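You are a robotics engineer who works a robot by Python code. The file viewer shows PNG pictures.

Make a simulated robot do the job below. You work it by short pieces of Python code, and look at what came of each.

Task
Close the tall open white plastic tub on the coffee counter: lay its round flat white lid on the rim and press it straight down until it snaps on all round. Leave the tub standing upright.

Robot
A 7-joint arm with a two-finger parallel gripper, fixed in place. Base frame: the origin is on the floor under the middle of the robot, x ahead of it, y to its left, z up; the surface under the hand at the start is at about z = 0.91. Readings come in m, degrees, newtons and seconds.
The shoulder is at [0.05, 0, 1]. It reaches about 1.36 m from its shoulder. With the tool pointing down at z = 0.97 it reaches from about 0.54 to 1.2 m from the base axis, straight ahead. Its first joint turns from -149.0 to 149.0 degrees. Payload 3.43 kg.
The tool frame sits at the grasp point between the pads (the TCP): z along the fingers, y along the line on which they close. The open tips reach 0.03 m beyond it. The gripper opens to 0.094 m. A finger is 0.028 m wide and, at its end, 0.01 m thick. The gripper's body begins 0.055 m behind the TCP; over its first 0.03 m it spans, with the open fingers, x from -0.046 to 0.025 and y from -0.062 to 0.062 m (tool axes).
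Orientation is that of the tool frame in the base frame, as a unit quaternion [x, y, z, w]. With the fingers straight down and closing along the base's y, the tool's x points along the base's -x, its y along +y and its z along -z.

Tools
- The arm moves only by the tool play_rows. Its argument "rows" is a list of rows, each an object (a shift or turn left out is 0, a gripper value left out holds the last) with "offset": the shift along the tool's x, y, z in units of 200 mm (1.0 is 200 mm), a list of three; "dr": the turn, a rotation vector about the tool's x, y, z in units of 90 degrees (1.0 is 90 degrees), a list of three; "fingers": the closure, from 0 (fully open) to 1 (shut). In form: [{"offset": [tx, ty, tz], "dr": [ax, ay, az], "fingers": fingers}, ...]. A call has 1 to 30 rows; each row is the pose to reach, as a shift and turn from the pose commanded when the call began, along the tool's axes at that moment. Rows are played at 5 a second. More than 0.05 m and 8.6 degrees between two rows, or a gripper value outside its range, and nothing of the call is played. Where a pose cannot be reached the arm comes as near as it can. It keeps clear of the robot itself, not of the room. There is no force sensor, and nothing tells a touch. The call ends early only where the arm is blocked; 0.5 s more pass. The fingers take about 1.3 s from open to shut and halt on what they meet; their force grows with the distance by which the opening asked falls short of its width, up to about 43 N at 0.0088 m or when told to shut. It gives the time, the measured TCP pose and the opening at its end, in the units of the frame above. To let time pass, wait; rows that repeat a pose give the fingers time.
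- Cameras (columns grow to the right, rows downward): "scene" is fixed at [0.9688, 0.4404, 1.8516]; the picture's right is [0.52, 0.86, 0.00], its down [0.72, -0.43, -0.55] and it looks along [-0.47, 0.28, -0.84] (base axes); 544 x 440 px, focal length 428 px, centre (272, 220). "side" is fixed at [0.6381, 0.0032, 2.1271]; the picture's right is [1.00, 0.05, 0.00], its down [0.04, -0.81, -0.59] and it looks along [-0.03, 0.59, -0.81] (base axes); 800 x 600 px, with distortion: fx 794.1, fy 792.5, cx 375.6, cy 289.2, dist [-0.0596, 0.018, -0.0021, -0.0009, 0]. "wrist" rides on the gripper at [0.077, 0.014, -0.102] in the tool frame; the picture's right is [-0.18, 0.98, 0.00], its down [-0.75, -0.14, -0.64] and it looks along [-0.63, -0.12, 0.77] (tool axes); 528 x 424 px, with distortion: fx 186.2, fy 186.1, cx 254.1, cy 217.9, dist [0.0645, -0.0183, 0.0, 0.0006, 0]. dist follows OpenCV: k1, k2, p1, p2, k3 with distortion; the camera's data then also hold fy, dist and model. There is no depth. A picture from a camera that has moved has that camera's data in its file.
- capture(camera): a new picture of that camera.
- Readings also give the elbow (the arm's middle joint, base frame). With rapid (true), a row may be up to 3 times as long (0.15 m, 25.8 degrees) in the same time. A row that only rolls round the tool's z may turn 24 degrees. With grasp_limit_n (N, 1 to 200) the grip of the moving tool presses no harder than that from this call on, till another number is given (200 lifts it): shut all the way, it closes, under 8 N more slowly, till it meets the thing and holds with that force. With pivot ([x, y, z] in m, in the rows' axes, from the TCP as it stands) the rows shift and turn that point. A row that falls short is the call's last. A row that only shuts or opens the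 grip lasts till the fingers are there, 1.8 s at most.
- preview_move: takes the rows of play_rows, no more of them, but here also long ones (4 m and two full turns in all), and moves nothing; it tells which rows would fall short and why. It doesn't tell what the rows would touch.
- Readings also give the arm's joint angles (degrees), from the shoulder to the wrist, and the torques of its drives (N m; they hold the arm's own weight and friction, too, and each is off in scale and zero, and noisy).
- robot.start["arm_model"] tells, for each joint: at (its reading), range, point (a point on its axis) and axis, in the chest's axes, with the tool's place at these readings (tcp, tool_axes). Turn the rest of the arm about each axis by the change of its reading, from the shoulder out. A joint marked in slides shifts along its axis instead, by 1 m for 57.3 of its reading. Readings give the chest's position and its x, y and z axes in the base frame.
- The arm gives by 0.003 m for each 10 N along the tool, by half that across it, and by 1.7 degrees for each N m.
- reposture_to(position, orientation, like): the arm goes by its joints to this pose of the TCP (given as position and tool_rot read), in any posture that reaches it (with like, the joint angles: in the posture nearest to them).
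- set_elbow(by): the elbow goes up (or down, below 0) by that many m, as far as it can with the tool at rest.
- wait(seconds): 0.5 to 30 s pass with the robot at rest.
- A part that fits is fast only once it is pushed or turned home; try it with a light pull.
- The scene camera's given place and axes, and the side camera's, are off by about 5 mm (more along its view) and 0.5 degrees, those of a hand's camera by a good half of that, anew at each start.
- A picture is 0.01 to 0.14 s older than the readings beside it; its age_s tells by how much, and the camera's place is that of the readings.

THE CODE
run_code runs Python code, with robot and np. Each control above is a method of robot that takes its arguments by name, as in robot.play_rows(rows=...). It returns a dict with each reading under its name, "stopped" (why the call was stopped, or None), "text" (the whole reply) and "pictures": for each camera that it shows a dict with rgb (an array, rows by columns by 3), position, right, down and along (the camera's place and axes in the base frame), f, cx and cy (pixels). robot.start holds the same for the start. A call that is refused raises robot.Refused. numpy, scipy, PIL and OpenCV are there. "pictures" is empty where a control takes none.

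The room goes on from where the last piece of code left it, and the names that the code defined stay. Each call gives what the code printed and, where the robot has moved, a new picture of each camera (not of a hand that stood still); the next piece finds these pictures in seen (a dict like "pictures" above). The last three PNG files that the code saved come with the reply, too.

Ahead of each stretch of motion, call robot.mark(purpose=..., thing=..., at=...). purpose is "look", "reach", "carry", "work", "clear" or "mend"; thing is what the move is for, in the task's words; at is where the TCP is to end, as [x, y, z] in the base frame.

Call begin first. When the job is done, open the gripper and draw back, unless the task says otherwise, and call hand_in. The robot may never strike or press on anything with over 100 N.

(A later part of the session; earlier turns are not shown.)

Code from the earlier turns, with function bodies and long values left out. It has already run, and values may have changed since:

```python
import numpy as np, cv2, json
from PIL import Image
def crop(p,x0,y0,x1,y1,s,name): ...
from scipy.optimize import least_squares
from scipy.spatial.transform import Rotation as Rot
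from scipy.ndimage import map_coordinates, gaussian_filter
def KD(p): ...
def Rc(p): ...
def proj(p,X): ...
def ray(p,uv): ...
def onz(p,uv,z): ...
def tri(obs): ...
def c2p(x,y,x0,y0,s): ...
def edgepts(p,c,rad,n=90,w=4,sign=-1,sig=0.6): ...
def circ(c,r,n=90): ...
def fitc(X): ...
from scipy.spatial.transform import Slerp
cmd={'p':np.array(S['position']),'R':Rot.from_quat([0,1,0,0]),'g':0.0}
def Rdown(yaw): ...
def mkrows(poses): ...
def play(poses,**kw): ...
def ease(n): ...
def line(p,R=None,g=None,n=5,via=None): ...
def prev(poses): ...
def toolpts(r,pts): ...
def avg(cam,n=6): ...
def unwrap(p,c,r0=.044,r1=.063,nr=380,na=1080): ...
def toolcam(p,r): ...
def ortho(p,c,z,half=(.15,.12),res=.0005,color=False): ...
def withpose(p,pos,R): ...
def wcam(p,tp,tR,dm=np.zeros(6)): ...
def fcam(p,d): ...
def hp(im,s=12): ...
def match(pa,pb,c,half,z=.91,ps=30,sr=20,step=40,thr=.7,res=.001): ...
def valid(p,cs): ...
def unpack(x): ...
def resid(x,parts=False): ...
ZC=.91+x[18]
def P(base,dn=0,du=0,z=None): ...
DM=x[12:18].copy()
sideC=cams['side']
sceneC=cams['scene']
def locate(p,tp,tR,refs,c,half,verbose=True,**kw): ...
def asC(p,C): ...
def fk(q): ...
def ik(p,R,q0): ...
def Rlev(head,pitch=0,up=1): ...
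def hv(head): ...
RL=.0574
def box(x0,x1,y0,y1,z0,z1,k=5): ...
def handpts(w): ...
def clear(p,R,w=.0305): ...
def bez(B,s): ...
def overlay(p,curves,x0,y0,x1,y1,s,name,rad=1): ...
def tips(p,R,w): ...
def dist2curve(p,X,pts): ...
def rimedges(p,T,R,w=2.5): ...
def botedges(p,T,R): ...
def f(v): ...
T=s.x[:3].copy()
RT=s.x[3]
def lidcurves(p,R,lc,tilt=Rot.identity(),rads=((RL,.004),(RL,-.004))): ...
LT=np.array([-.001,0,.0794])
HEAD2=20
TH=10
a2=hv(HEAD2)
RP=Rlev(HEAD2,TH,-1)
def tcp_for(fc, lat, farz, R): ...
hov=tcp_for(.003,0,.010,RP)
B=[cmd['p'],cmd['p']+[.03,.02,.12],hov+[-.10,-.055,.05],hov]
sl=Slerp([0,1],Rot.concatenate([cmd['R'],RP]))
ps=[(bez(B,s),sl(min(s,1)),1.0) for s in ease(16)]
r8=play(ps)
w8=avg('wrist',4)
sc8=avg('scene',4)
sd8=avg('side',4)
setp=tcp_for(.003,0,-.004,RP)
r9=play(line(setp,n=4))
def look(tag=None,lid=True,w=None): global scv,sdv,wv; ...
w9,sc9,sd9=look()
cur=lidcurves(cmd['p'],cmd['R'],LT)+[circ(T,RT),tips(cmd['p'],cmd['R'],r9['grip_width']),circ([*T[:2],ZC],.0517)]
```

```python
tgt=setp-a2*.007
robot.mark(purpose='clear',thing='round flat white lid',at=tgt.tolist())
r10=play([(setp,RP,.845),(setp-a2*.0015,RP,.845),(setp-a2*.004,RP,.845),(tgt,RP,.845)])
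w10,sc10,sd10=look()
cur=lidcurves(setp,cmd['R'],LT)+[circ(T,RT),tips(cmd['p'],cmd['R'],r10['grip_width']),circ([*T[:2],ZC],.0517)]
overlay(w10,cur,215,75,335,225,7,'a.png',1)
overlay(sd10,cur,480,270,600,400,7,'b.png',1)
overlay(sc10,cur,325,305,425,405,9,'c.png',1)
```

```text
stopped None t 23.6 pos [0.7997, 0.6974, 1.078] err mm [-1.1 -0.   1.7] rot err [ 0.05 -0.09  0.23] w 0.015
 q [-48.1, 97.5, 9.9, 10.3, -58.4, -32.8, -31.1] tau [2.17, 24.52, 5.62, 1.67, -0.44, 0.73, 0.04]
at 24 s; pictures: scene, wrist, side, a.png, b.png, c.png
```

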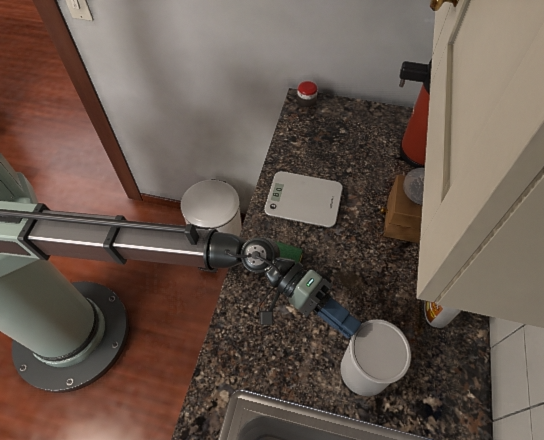

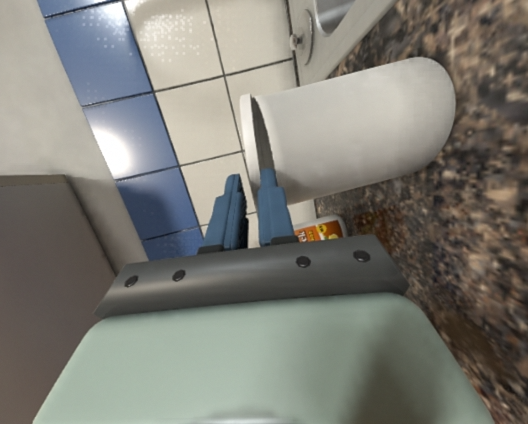

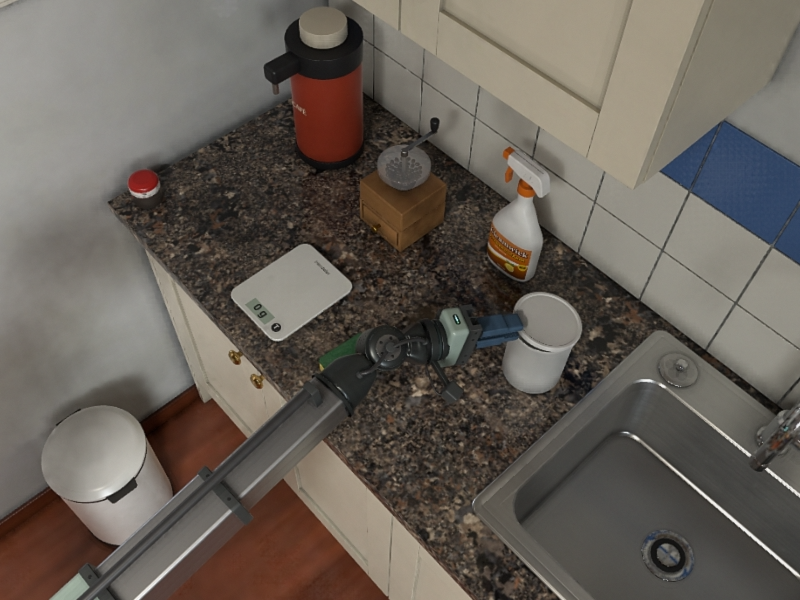

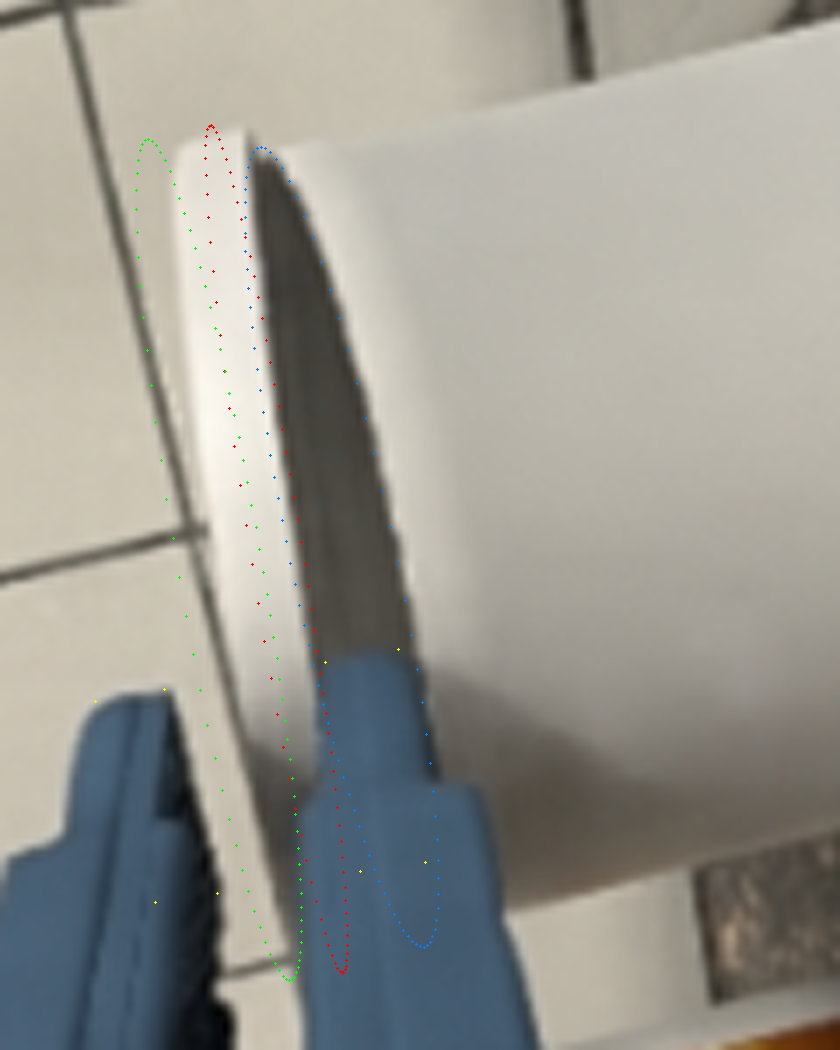

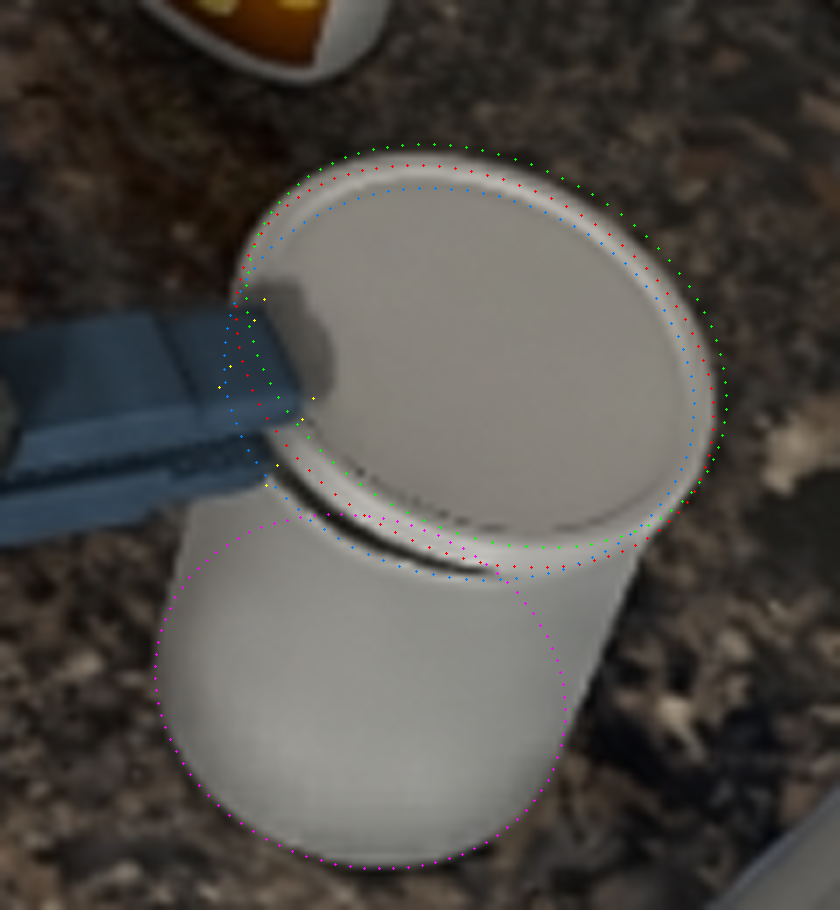

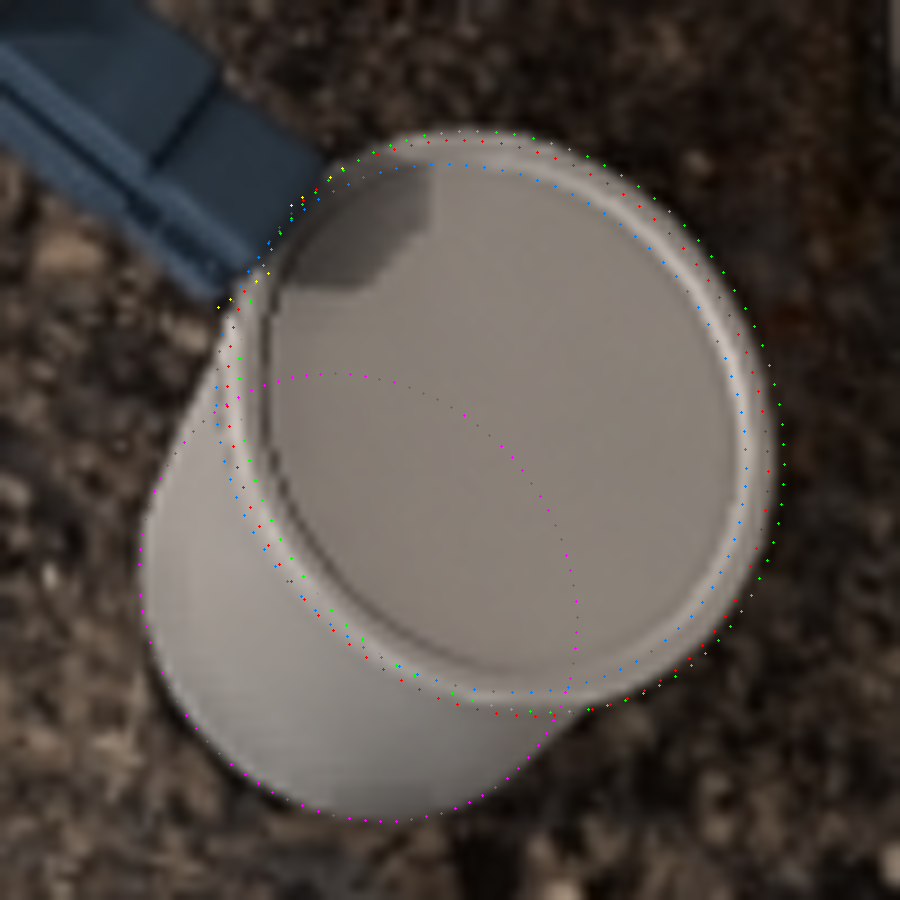

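```python
from scipy.spatial import ConvexHull
b2=np.cross([0,0,1],a2)
def lidpts(c,tilt,R0,H=.008,m=180):
    t=np.linspace(0,2*np.pi,m,endpoint=False); Rr=Rot.from_rotvec(b2*tilt[0]+a2*tilt[1])
    return [c+Rr.apply(np.c_[r*np.cos(t),r*np.sin(t),np.full(m,h)]) for r,h in((R0,0),(R0,H-.0015),(R0-.0012,H))]
def hulldist(p,X,pts):
    h=ConvexHull(proj(p,np.vstack(X))); return (pts@h.equations[:,:2].T+h.equations[:,2]).max(1)
def siledges(p,X,sel,w=2.5,thr=10,sign=-1):
    q=proj(p,np.vstack(X)); h=ConvexHull(q); V=q[h.vertices]; V=np.vstack([V,V[:1]])
    s=np.r_[0,np.cumsum(np.linalg.norm(np.diff(V,axis=0),axis=1))]; ss=np.arange(0,s[-1],1.5)
    Q=np.c_[np.interp(ss,s,V[:,0]),np.interp(ss,s,V[:,1])]; t=np.roll(Q,-1,0)-np.roll(Q,1,0); t/=np.linalg.norm(t,axis=1,keepdims=True); nn=np.c_[t[:,1],-t[:,0]]; nn*=np.sign(((Q-Q.mean(0))*nn).sum(1))[:,None]
    g=gaussian_filter(p['flt'].mean(2),.4); out=[]; ts=np.arange(-w,w,.05)
    for q_,d in zip(Q,nn):
        if not sel(q_,d): continue
        pts=q_+ts[:,None]*d; v=map_coordinates(g,[pts[:,1],pts[:,0]],order=3); dv=np.gradient(v)*sign*20; i=dv.argmax()
        if dv[i]>thr and 2<i<len(ts)-3: out.append(pts[i])
    return np.array(out).reshape(-1,2)
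def an(d): return np.degrees(np.arctan2(-d[1],d[0]))%360
def fitlid(wv,scv,sdv,v0,useW=True,R0=None,selw=None):
    mk=lambda v:lidpts(T+a2*v[0]+b2*v[1]+[0,0,v[2]],v[3:5],v[5] if R0 is None else R0)
    v=np.array(v0,float)
    for it in range(2):
        X=mk(v)
        E=[(sdv,siledges(sdv,X,lambda q,d:an(d)<165 or an(d)>335)),(scv,siledges(scv,X,lambda q,d:an(d)<105 or an(d)>290))]
        if useW:
            E.append((wv,siledges(wv,X,selw or (lambda q,d:q[1]<160 and 100<an(d)<230),thr=6,w=2)))
            E.append((wv,siledges(wv,X,lambda q,d:102<q[1]<160 and (an(d)<40 or an(d)>320),thr=1e9)))
        f=lambda v:np.r_[np.concatenate([hulldist(p,mk(v),e) for p,e in E if len(e)])/.2,(v[5]-.0572)/.001]
        s=least_squares(f,v,loss='soft_l1',x_scale=[.001,.001,.001,.01,.01,.001],diff_step=None); v=s.x
    sd=np.sqrt(np.diag(np.linalg.pinv(s.jac.T@s.jac)))
    print('fwd,left,z mm',(v[:3]*1e3).round(1),'pitch,roll',np.degrees(v[3:5]).round(1),'R',(v[5]*1e3).round(1),'n',[len(e) for _,e in E],'rms',s.fun.std().round(2),'sd',(sd*1e3).round(1))
    return v,mk(v)
v8,_=fitlid(wcam(w8,hov,RP,DM),asC(sc8,sceneC),asC(sd8,sideC),[.003,0,.020,.1745,0,.0572],R0=.0572)
v9,_=fitlid(w9,sc9,sd9,[.003,0,.006,.1745,0,.0572],R0=.0572)
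v10,X=fitlid(w10,sc10,sd10,[.002,0,.003,.1745,0,.0572],R0=.0572)
cur=[X[0][::2],X[2][::2],circ(T,RT)]
overlay(w10,cur,215,75,335,225,7,'a.png',1)
overlay(sd10,cur,480,270,600,400,7,'b.png',1)
```

```text
fwd,left,z mm [ 3.1  0.6 21.1] pitch,roll [9.6 0.6] R 57.2 n [70, 65, 48, 0] rms 1.07 sd [0.1 0.1 0.1 1.7 2.4 1. ]
fwd,left,z mm [1.9 0.7 7.6] pitch,roll [9.2 0.8] R 57.2 n [70, 64, 45, 0] rms 1.3 sd [0.1 0.1 0.1 1.7 3.  1. ]
fwd,left,z mm [1.7 0.8 3.6] pitch,roll [9.3 0.8] R 57.2 n [70, 63, 43, 0] rms 1.27 sd [0.1 0.1 0.1 1.8 1.8 1. ]
at 24 s; pictures: a.png, b.png
```

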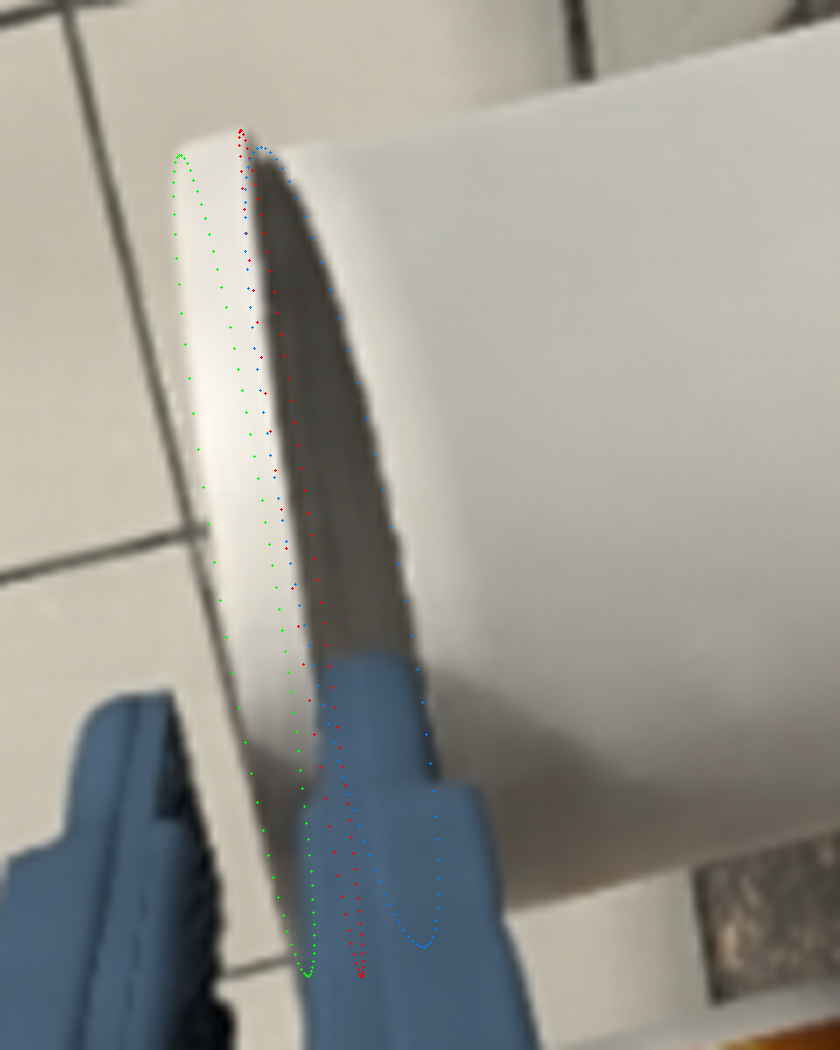

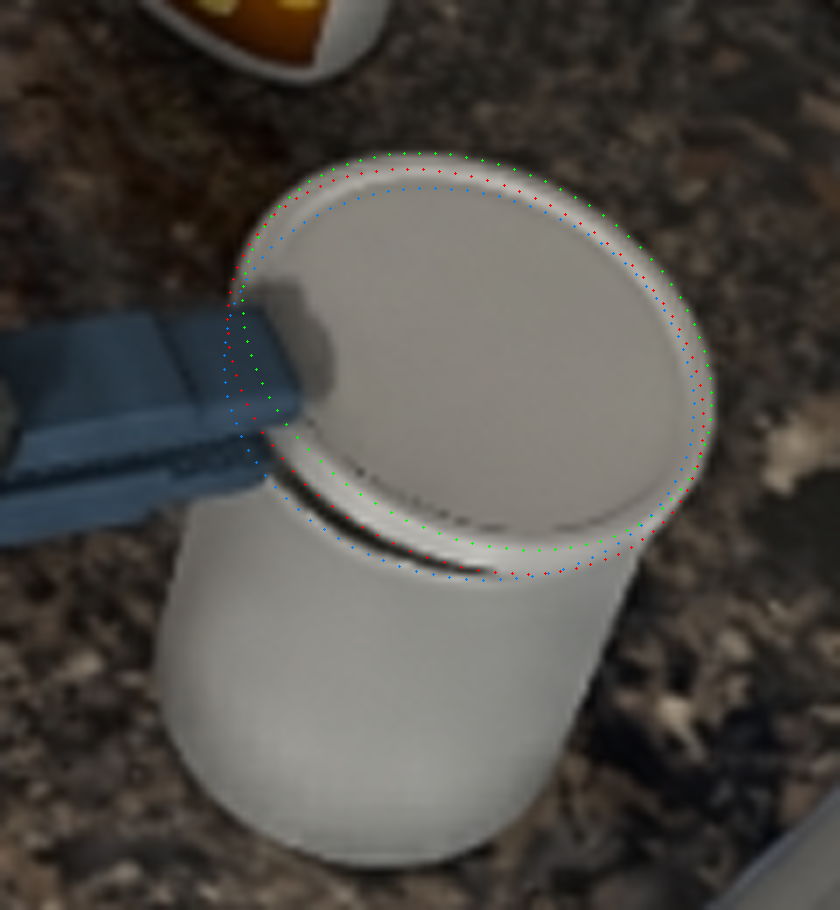

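```python
p0=cmd['p'].copy(); tgt=p0-a2*.018
robot.mark(purpose='clear',thing='round flat white lid',at=tgt.tolist())
r11=play([(p0-a2*d,RP,.845) for d in(.002,.005,.010,.018)])
w11,sc11,sd11=look()
v11,X=fitlid(w11,sc11,sd11,[.001,0,-.003,0,0,.0572],R0=.0572)
cur=[X[0][::2],X[2][::2],circ(T,RT)]
overlay(w11,cur,215,75,335,225,7,'a.png',1)
overlay(sd11,cur,480,270,600,400,7,'b.png',1)
crop(w11,215,75,335,225,7,'c.png')
```

```text
stopped None t 24.9 pos [0.7844, 0.691, 1.077] err mm [ 0.5 -0.3  0.7] rot err [ 0.05 -0.09  0.23] w 0.015
 q [-48.6, 97.6, 9.5, 9.9, -58.8, -33.2, -30.7] tau [2.07, 24.23, 5.56, 1.2, -0.43, 0.81, 0.08]
fwd,left,z mm [ 0.6  0.6 -2.8] pitch,roll [2.6 0.3] R 57.2 n [73, 64, 42, 0] rms 2.14 sd [0.1 0.1 0.2 3.7 3.  1. ]
at 25 s; pictures: scene, wrist, side, a.png, b.png, c.png
```

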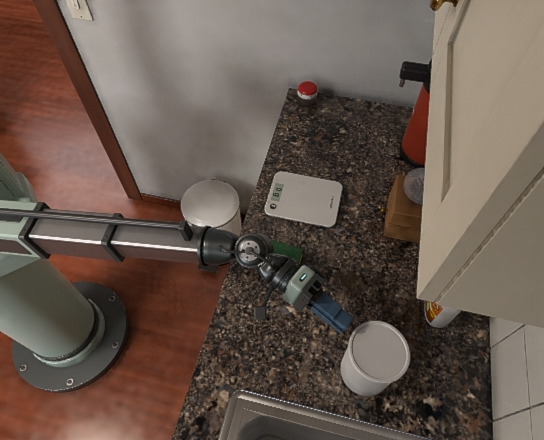

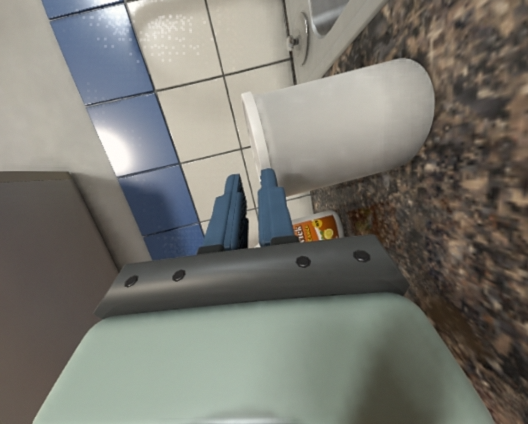

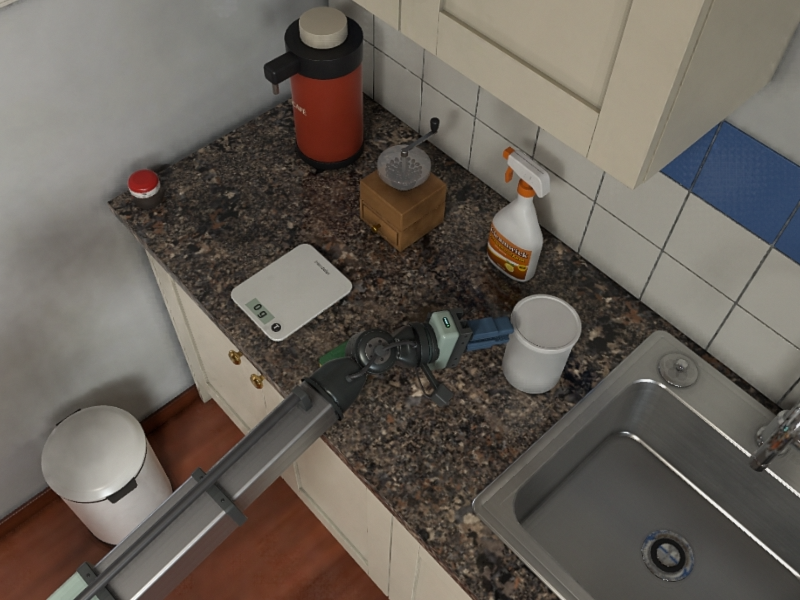

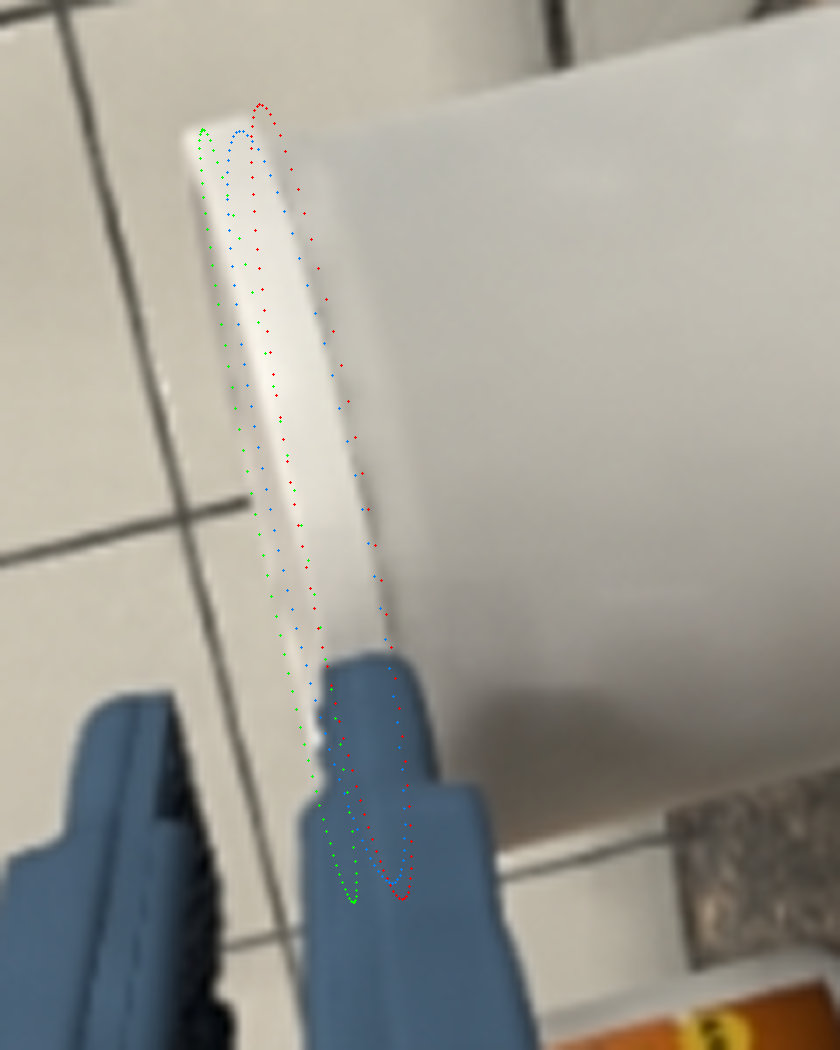

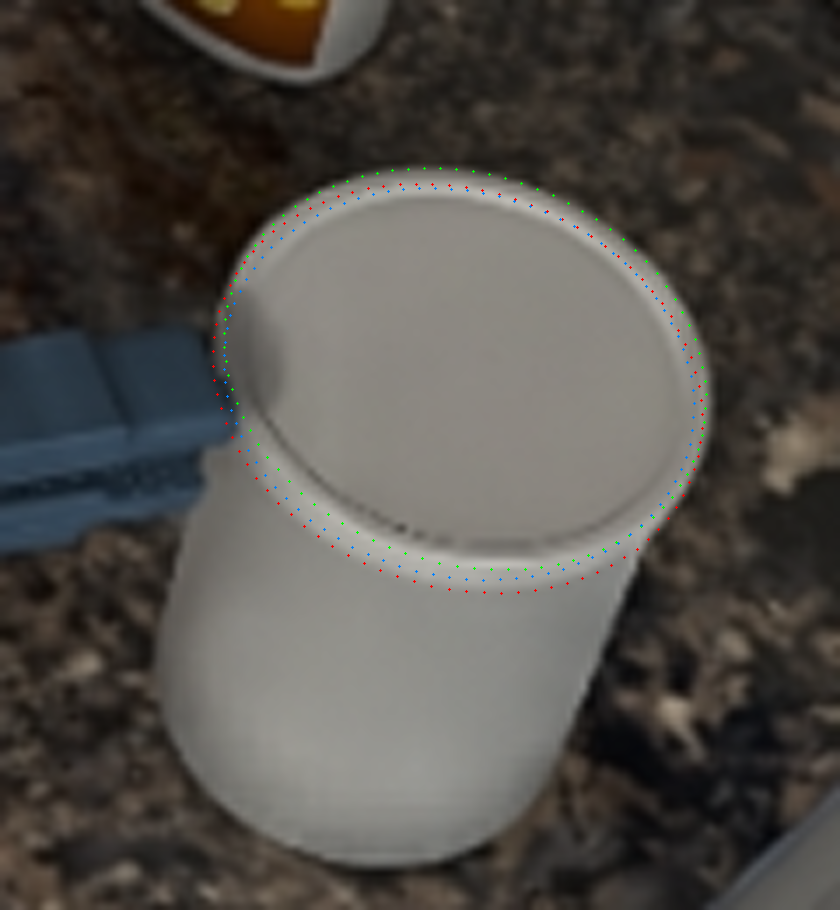

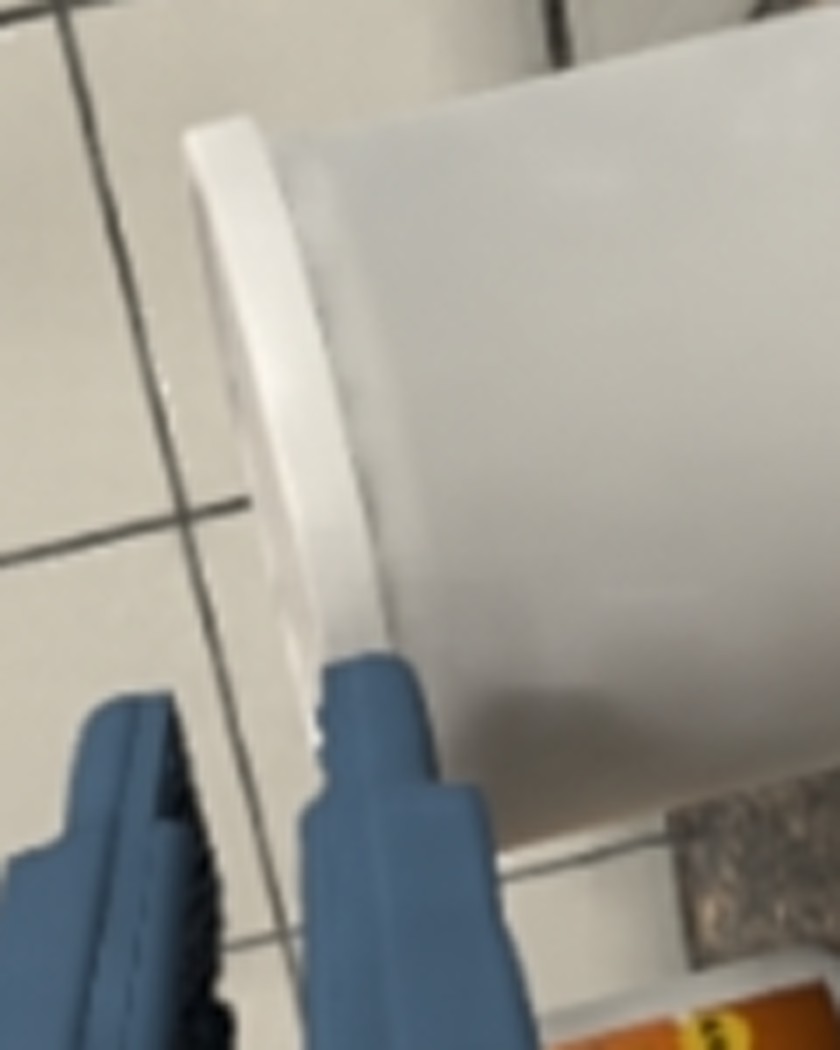

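```python
tp11,tR11=locate(w11,cmd['p'],cmd['R'],[sideC,sceneC],np.array([.80,.68]),(.2,.2),ps=18,sr=10,step=12,thr=.6) if False else (cmd['p']+[0,0,.001]-a2*.0005,cmd['R'])
wL=wcam(w11,tp11,tR11,DM)
def enh(p,x0,y0,x1,y1,s,name,lo,hi):
    im=cv2.resize(p['flt'][y0:y1,x0:x1].astype(np.float32),None,fx=s,fy=s,interpolation=cv2.INTER_CUBIC)
    Image.fromarray(np.clip((im-lo)/(hi-lo)*255,0,255).astype(np.uint8)).save(name)
bot=np.array([c2p(x_,y_,215,75,7) for x_,y_ in[(275,180),(300,255),(325,340),(350,430),(372,520),(388,620)]])
far=np.array([c2p(x_,y_,215,75,7) for x_,y_ in[(184,135),(248,502),(215,121)]])
mk=lambda v:lidpts(T+a2*v[0]+b2*v[1]+[0,0,v[2]],v[3:5],.0572)
v=np.array([.001,0,-.001,0,0])
for it in range(2):
    X=mk(v)
    E=[(sd11,siledges(sd11,X,lambda q,d:an(d)<165 or an(d)>335)),(sc11,siledges(sc11,X,lambda q,d:an(d)<105 or an(d)>290)),(wL,bot),(wL,far)]
    f=lambda v:np.concatenate([hulldist(p,mk(v),e)*wt for (p,e),wt in zip(E,(3,3,5,5))])
    s=least_squares(f,v,x_scale=[.001,.001,.001,.01,.01]); v=s.x
print((v[:3]*1e3).round(1),np.degrees(v[3:]).round(1),s.fun.std(),s.fun[-9:].round(1))
X=mk(v); cur=[X[0][::2],X[2][::2],circ(T,RT)]
overlay(wL,cur,215,75,335,225,7,'a.png',1)
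enh(sd11,495,285,595,400,8,'b.png',60,200)
enh(sc11,330,312,420,402,10,'c.png',60,200)
```

```text
[ 0.3  0.8 -1.6] [ 1.6 -2.2] 0.5685756252253481 [-1.  -0.7 -0.1  1.3  2.1 -1.5  0.9  0.7 -1.9]
at 25 s; pictures: a.png, b.png, c.png
```

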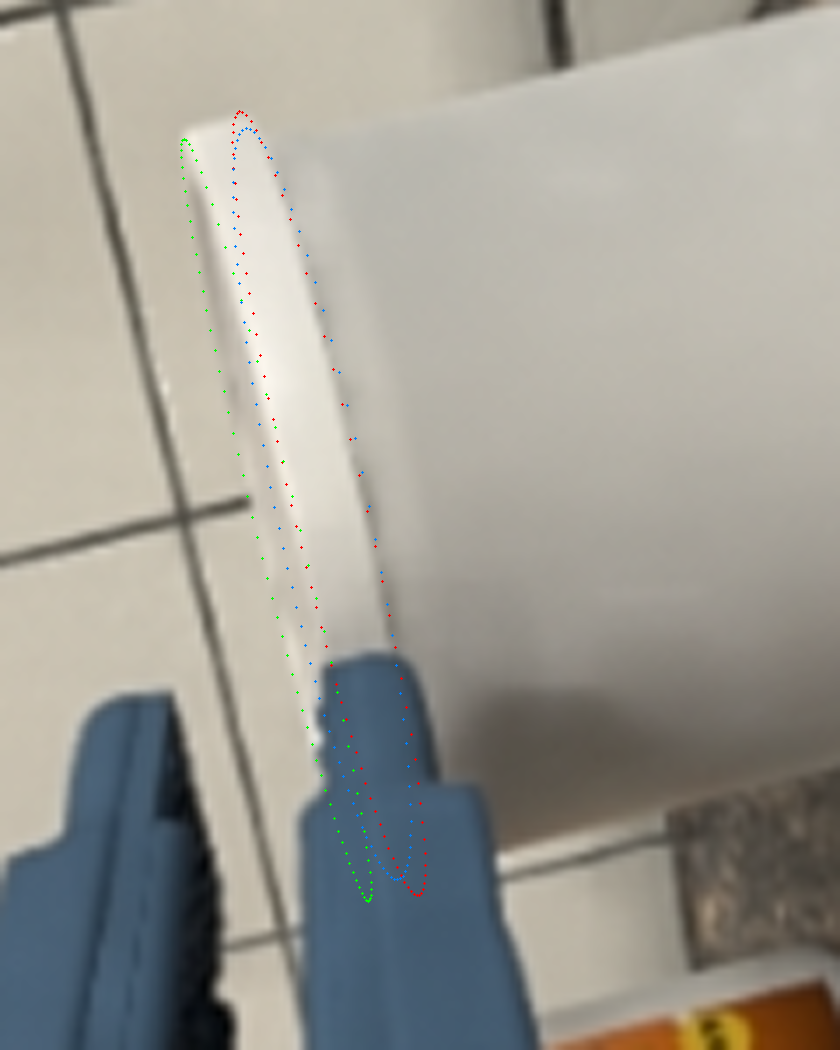

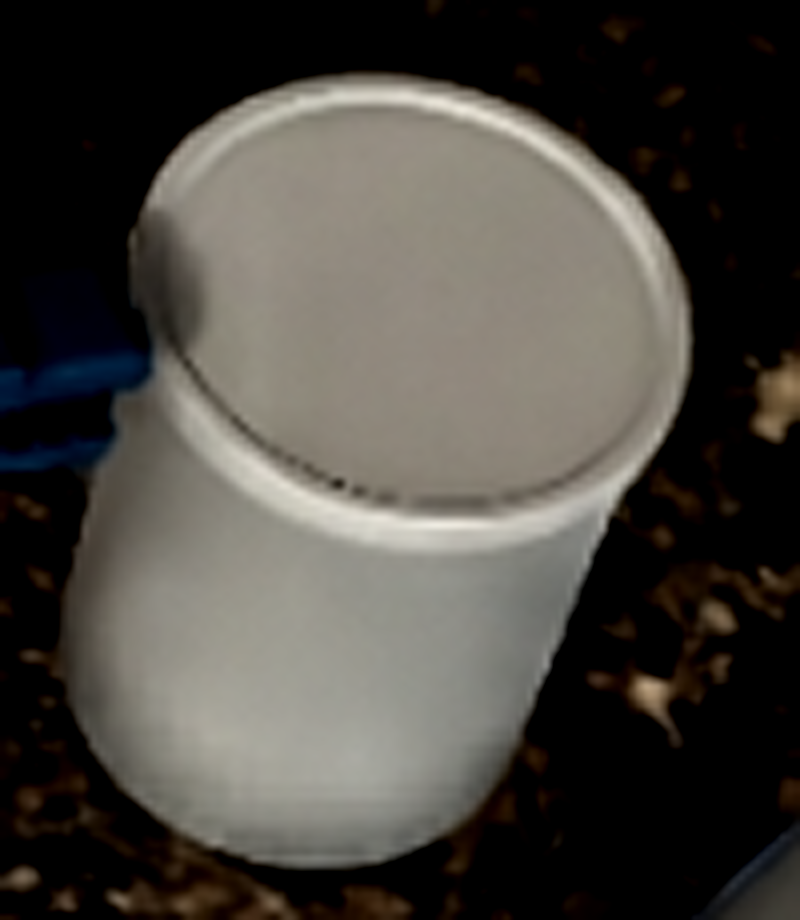

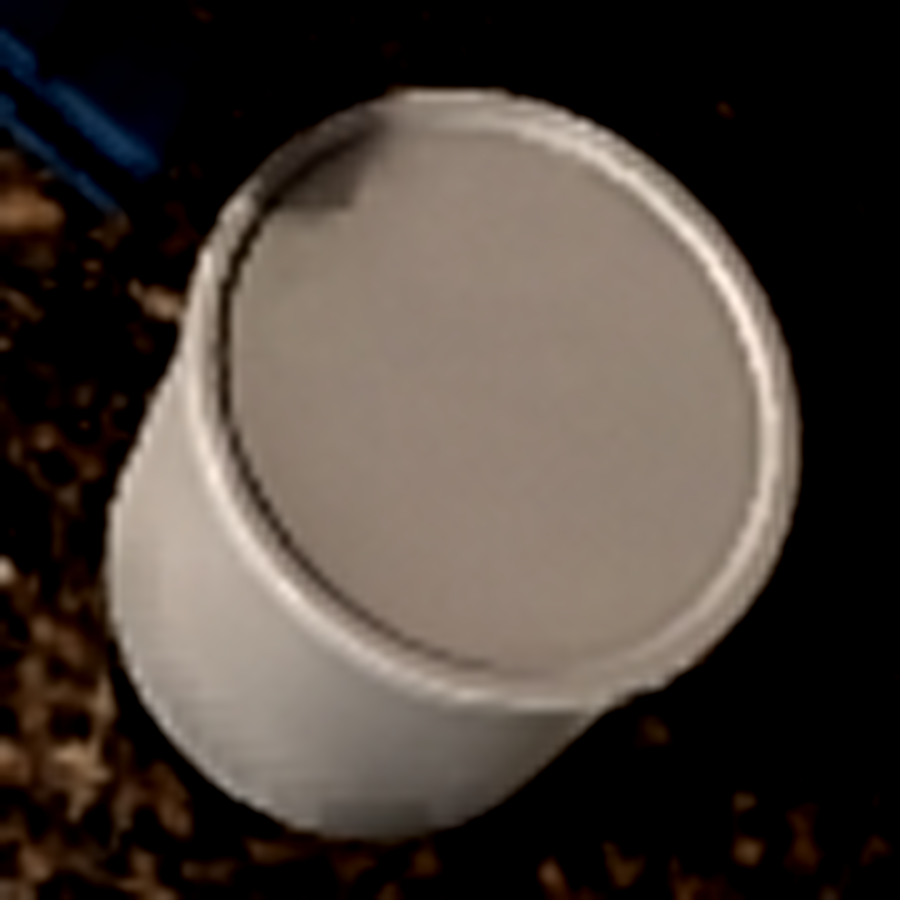

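```python
RV=Rdown(60); GV=.57
tip0=cmd['p']+cmd['R'].apply([0,0,.03]); tip1=np.array([T[0]+.0003,T[1]+.0005,1.068])
B=[tip0,tip0-a2*.012+[0,0,.045],tip1+[0,0,.035]-a2*.01,tip1]
sl=Slerp([0,1],Rot.concatenate([cmd['R'],RV])); ps=[]; q=r11['joint angles']
for s in ease(16):
    s=min(s,1); R=sl(s); g=cmd['g']+(GV-cmd['g'])*max(0,(s-.3)/.7); p=bez(B,s)-R.apply([0,0,.03]); ps.append((p,R,g)); q=ik(p,R,q)
    X=p+R.apply(handpts(.094*(1-g)))
    d=np.hypot(np.maximum(np.linalg.norm(X[:,:2]-T[:2],axis=1)-RL,0),np.maximum(X[:,2]-1.061,0)).min()
    print(p.round(3),q.round(1),round(d*1e3),X[:,2].max().round(3))
prev(ps);
```

```text
[0.783 0.692 1.082] [-48.9  98.6   9.6  10.1 -54.9 -36.8 -32.7] 16 1.195
[0.783 0.692 1.09 ] [-49.2  99.8   9.9  10.4 -50.7 -41.1 -34.6] 19 1.218
[0.784 0.694 1.097] [-49.3 101.2  10.2  10.7 -46.5 -46.1 -35.9] 21 1.244
[0.787 0.696 1.105] [-49.3 102.5  10.7  11.2 -42.4 -51.6 -36.7] 23 1.271
[0.792 0.699 1.111] [-49.2 103.7  11.3  11.8 -38.4 -57.4 -36.9] 24 1.298
[0.799 0.702 1.116] [-48.8 104.7  12.   12.5 -34.5 -63.4 -36.5] 25 1.323
[0.807 0.705 1.12 ] [-48.2 105.6  12.8  13.3 -30.6 -69.3 -35.7] 24 1.345
[0.817 0.709 1.122] [-47.5 106.2  13.6  14.1 -26.8 -75.  -34.4] 23 1.363
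[0.828 0.713 1.123] [-46.7 106.5  14.4  14.9 -23.  -80.5 -32.8] 21 1.375
[0.838 0.717 1.121] [-45.8 106.6  15.2  15.7 -19.1 -85.5 -30.9] 20 1.383
[0.848 0.72  1.119] [-44.9 106.6  15.9  16.4 -15.4 -90.2 -28.8] 18 1.386
[0.857 0.722 1.115] [-44.  106.4  16.5  17.  -11.7 -94.3 -26.6] 16 1.384
[0.864 0.724 1.111] [-43.1 106.1  17.1  17.6  -8.2 -97.9 -24.4] 14 1.38
[0.87  0.726 1.106] [ -42.4  105.8   17.5   18.    -5.  -100.9  -22.2] 11 1.373
[0.874 0.726 1.102] [ -41.8  105.4   17.9   18.4   -2.2 -103.3  -20.3] 9 1.365
[0.877 0.727 1.098] [ -41.3  105.1   18.1   18.6   -0.  -105.1  -18.7] 7 1.358
max step 0.011156536226983274 7.169830779442822
every row is in reach
at 25 s; pictures: scene, wrist, side
```

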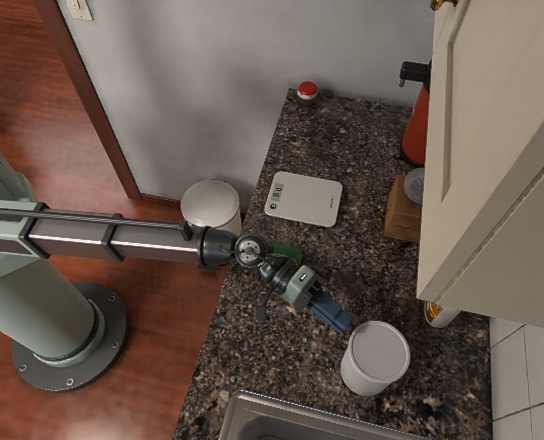

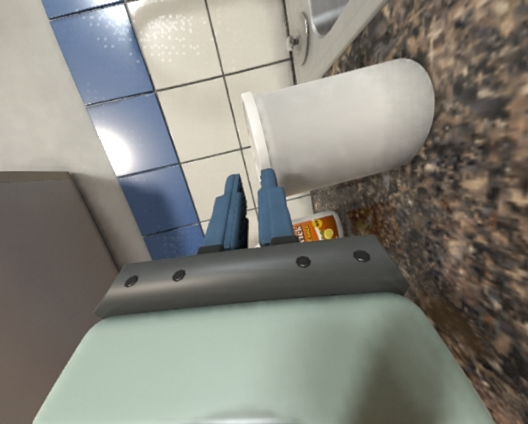

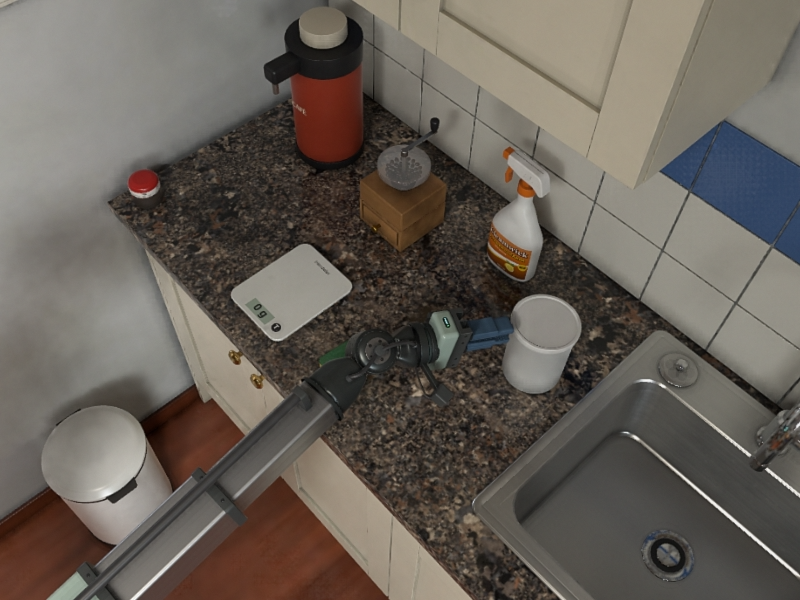

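```python
robot.mark(purpose='reach',thing='round flat white lid on the tub',at=ps[-1][0].tolist())
r12=play(ps)
w12,sc12,sd12=look()
X=mk(v); cur=[X[0][::2],X[2][::2],tips(cmd['p'],cmd['R'],r12['grip_width']),circ([*T[:2],ZC],.0517)]
overlay(w12,cur,160,100,350,260,5,'a.png',1)
overlay(sd12,cur,480,270,600,400,7,'b.png',1)
overlay(sc12,cur,325,305,425,405,9,'c.png',1)
```

```text
stopped None t 29.1 pos [0.8781, 0.7263, 1.0995] err mm [ 0.8 -0.4  1.5] rot err [-0.04 -0.16  0.  ] w 0.0406
 q [-41.3, 105.2, 18.2, 18.5, -0.1, -105.2, -18.8] tau [1.61, 31.3, 9.5, 4.9, 0.08, 0.08, 0.01]
at 29 s; pictures: scene, wrist, side, a.png, b.png, c.png
```

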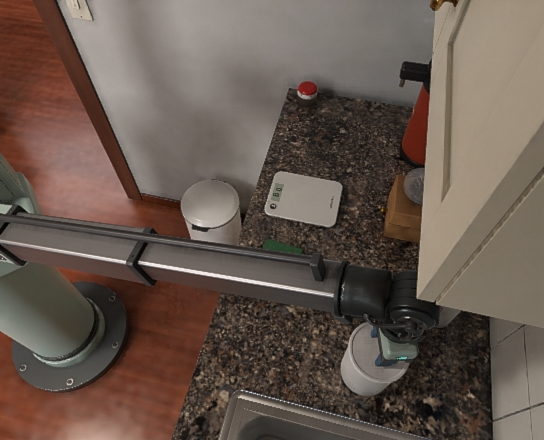

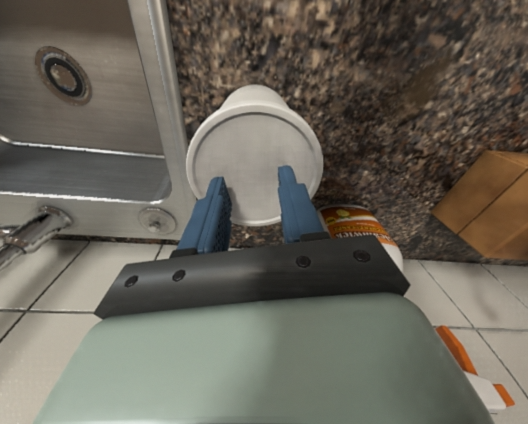

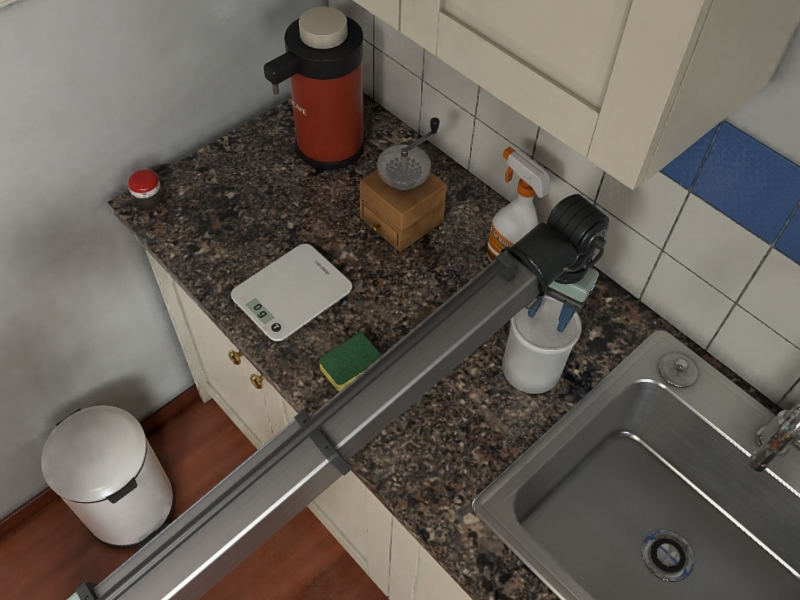

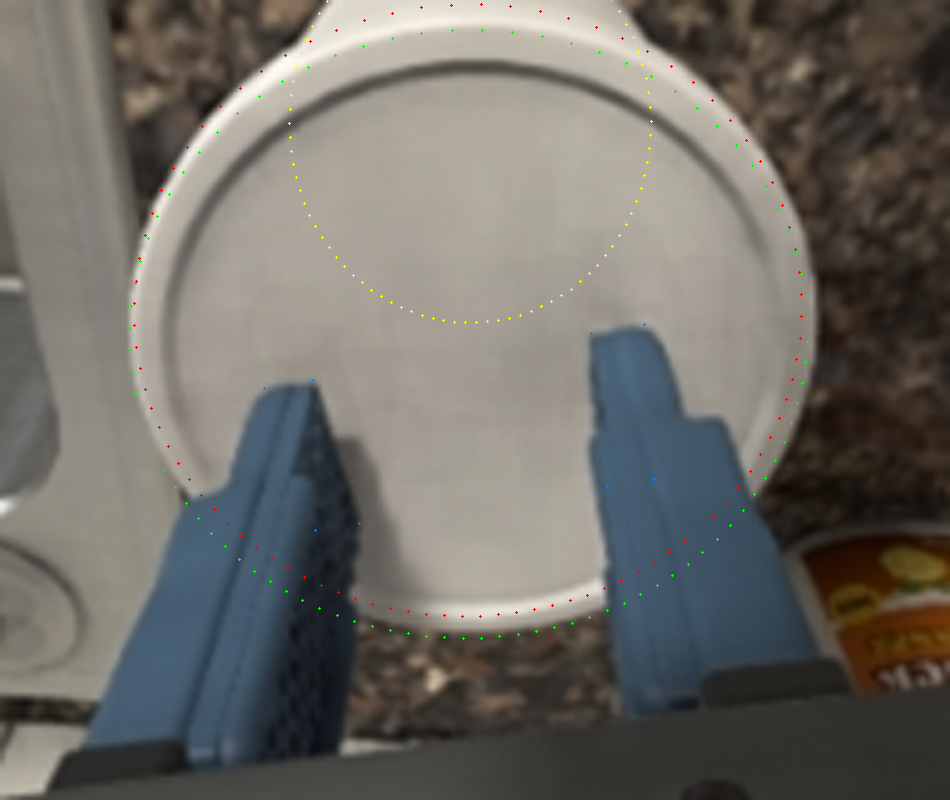

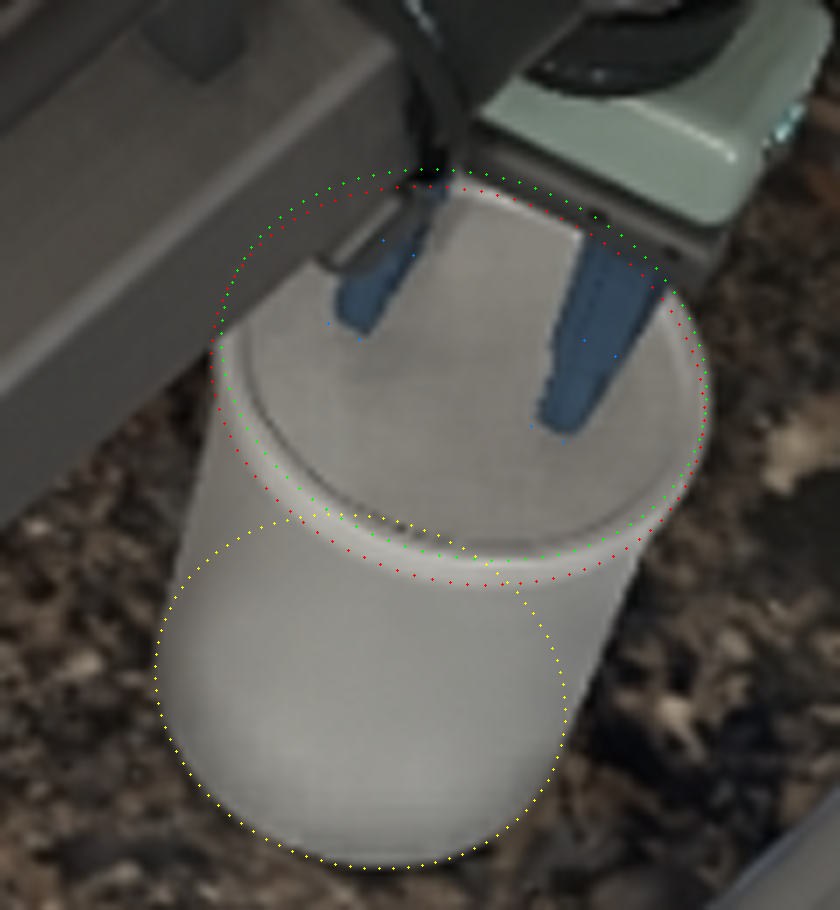

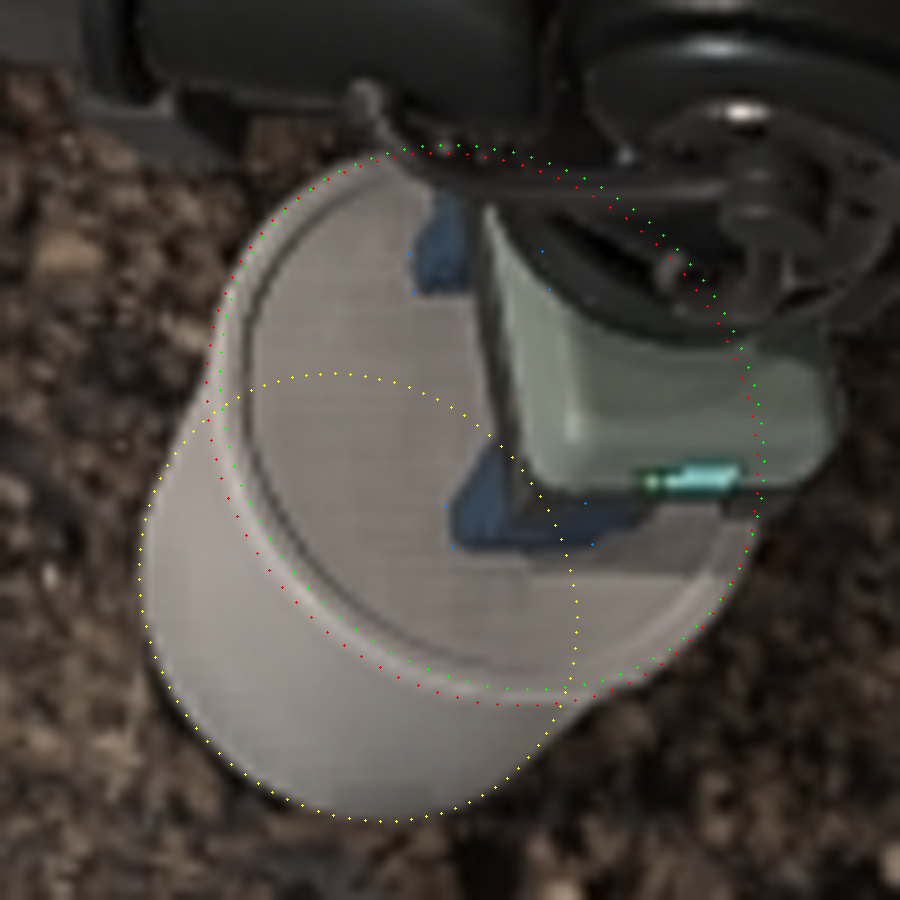

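```python
pc=np.array([T[0],T[1]+.0002,0])
def pz(z): return np.r_[pc[:2],z]
robot.mark(purpose='work',thing='round flat white lid on the tub',at=pz(1.083).tolist())
r13=play([(pz(z),RV,GV) for z in(1.094,1.090,1.087,1.084,1.081,1.078,1.076,1.074)])
w13,sc13,sd13=look()
overlay(w13,cur,160,100,350,260,5,'a.png',1)
overlay(sd13,cur,480,270,600,400,7,'b.png',1)
overlay(sc13,cur,325,305,425,405,9,'c.png',1)
```

```text
stopped None t 30.9 pos [0.876, 0.7256, 1.0857] err mm [-1.  -0.8 11.7] rot err [ 0.17 -0.3   0.1 ] w 0.0406
 q [-41.3, 104.5, 18.0, 18.4, 0.0, -104.2, -18.8] tau [2.18, 10.04, 1.36, -3.93, 0.01, -0.53, 0.06]
at 31 s; pictures: scene, wrist, side, a.png, b.png, c.png
```

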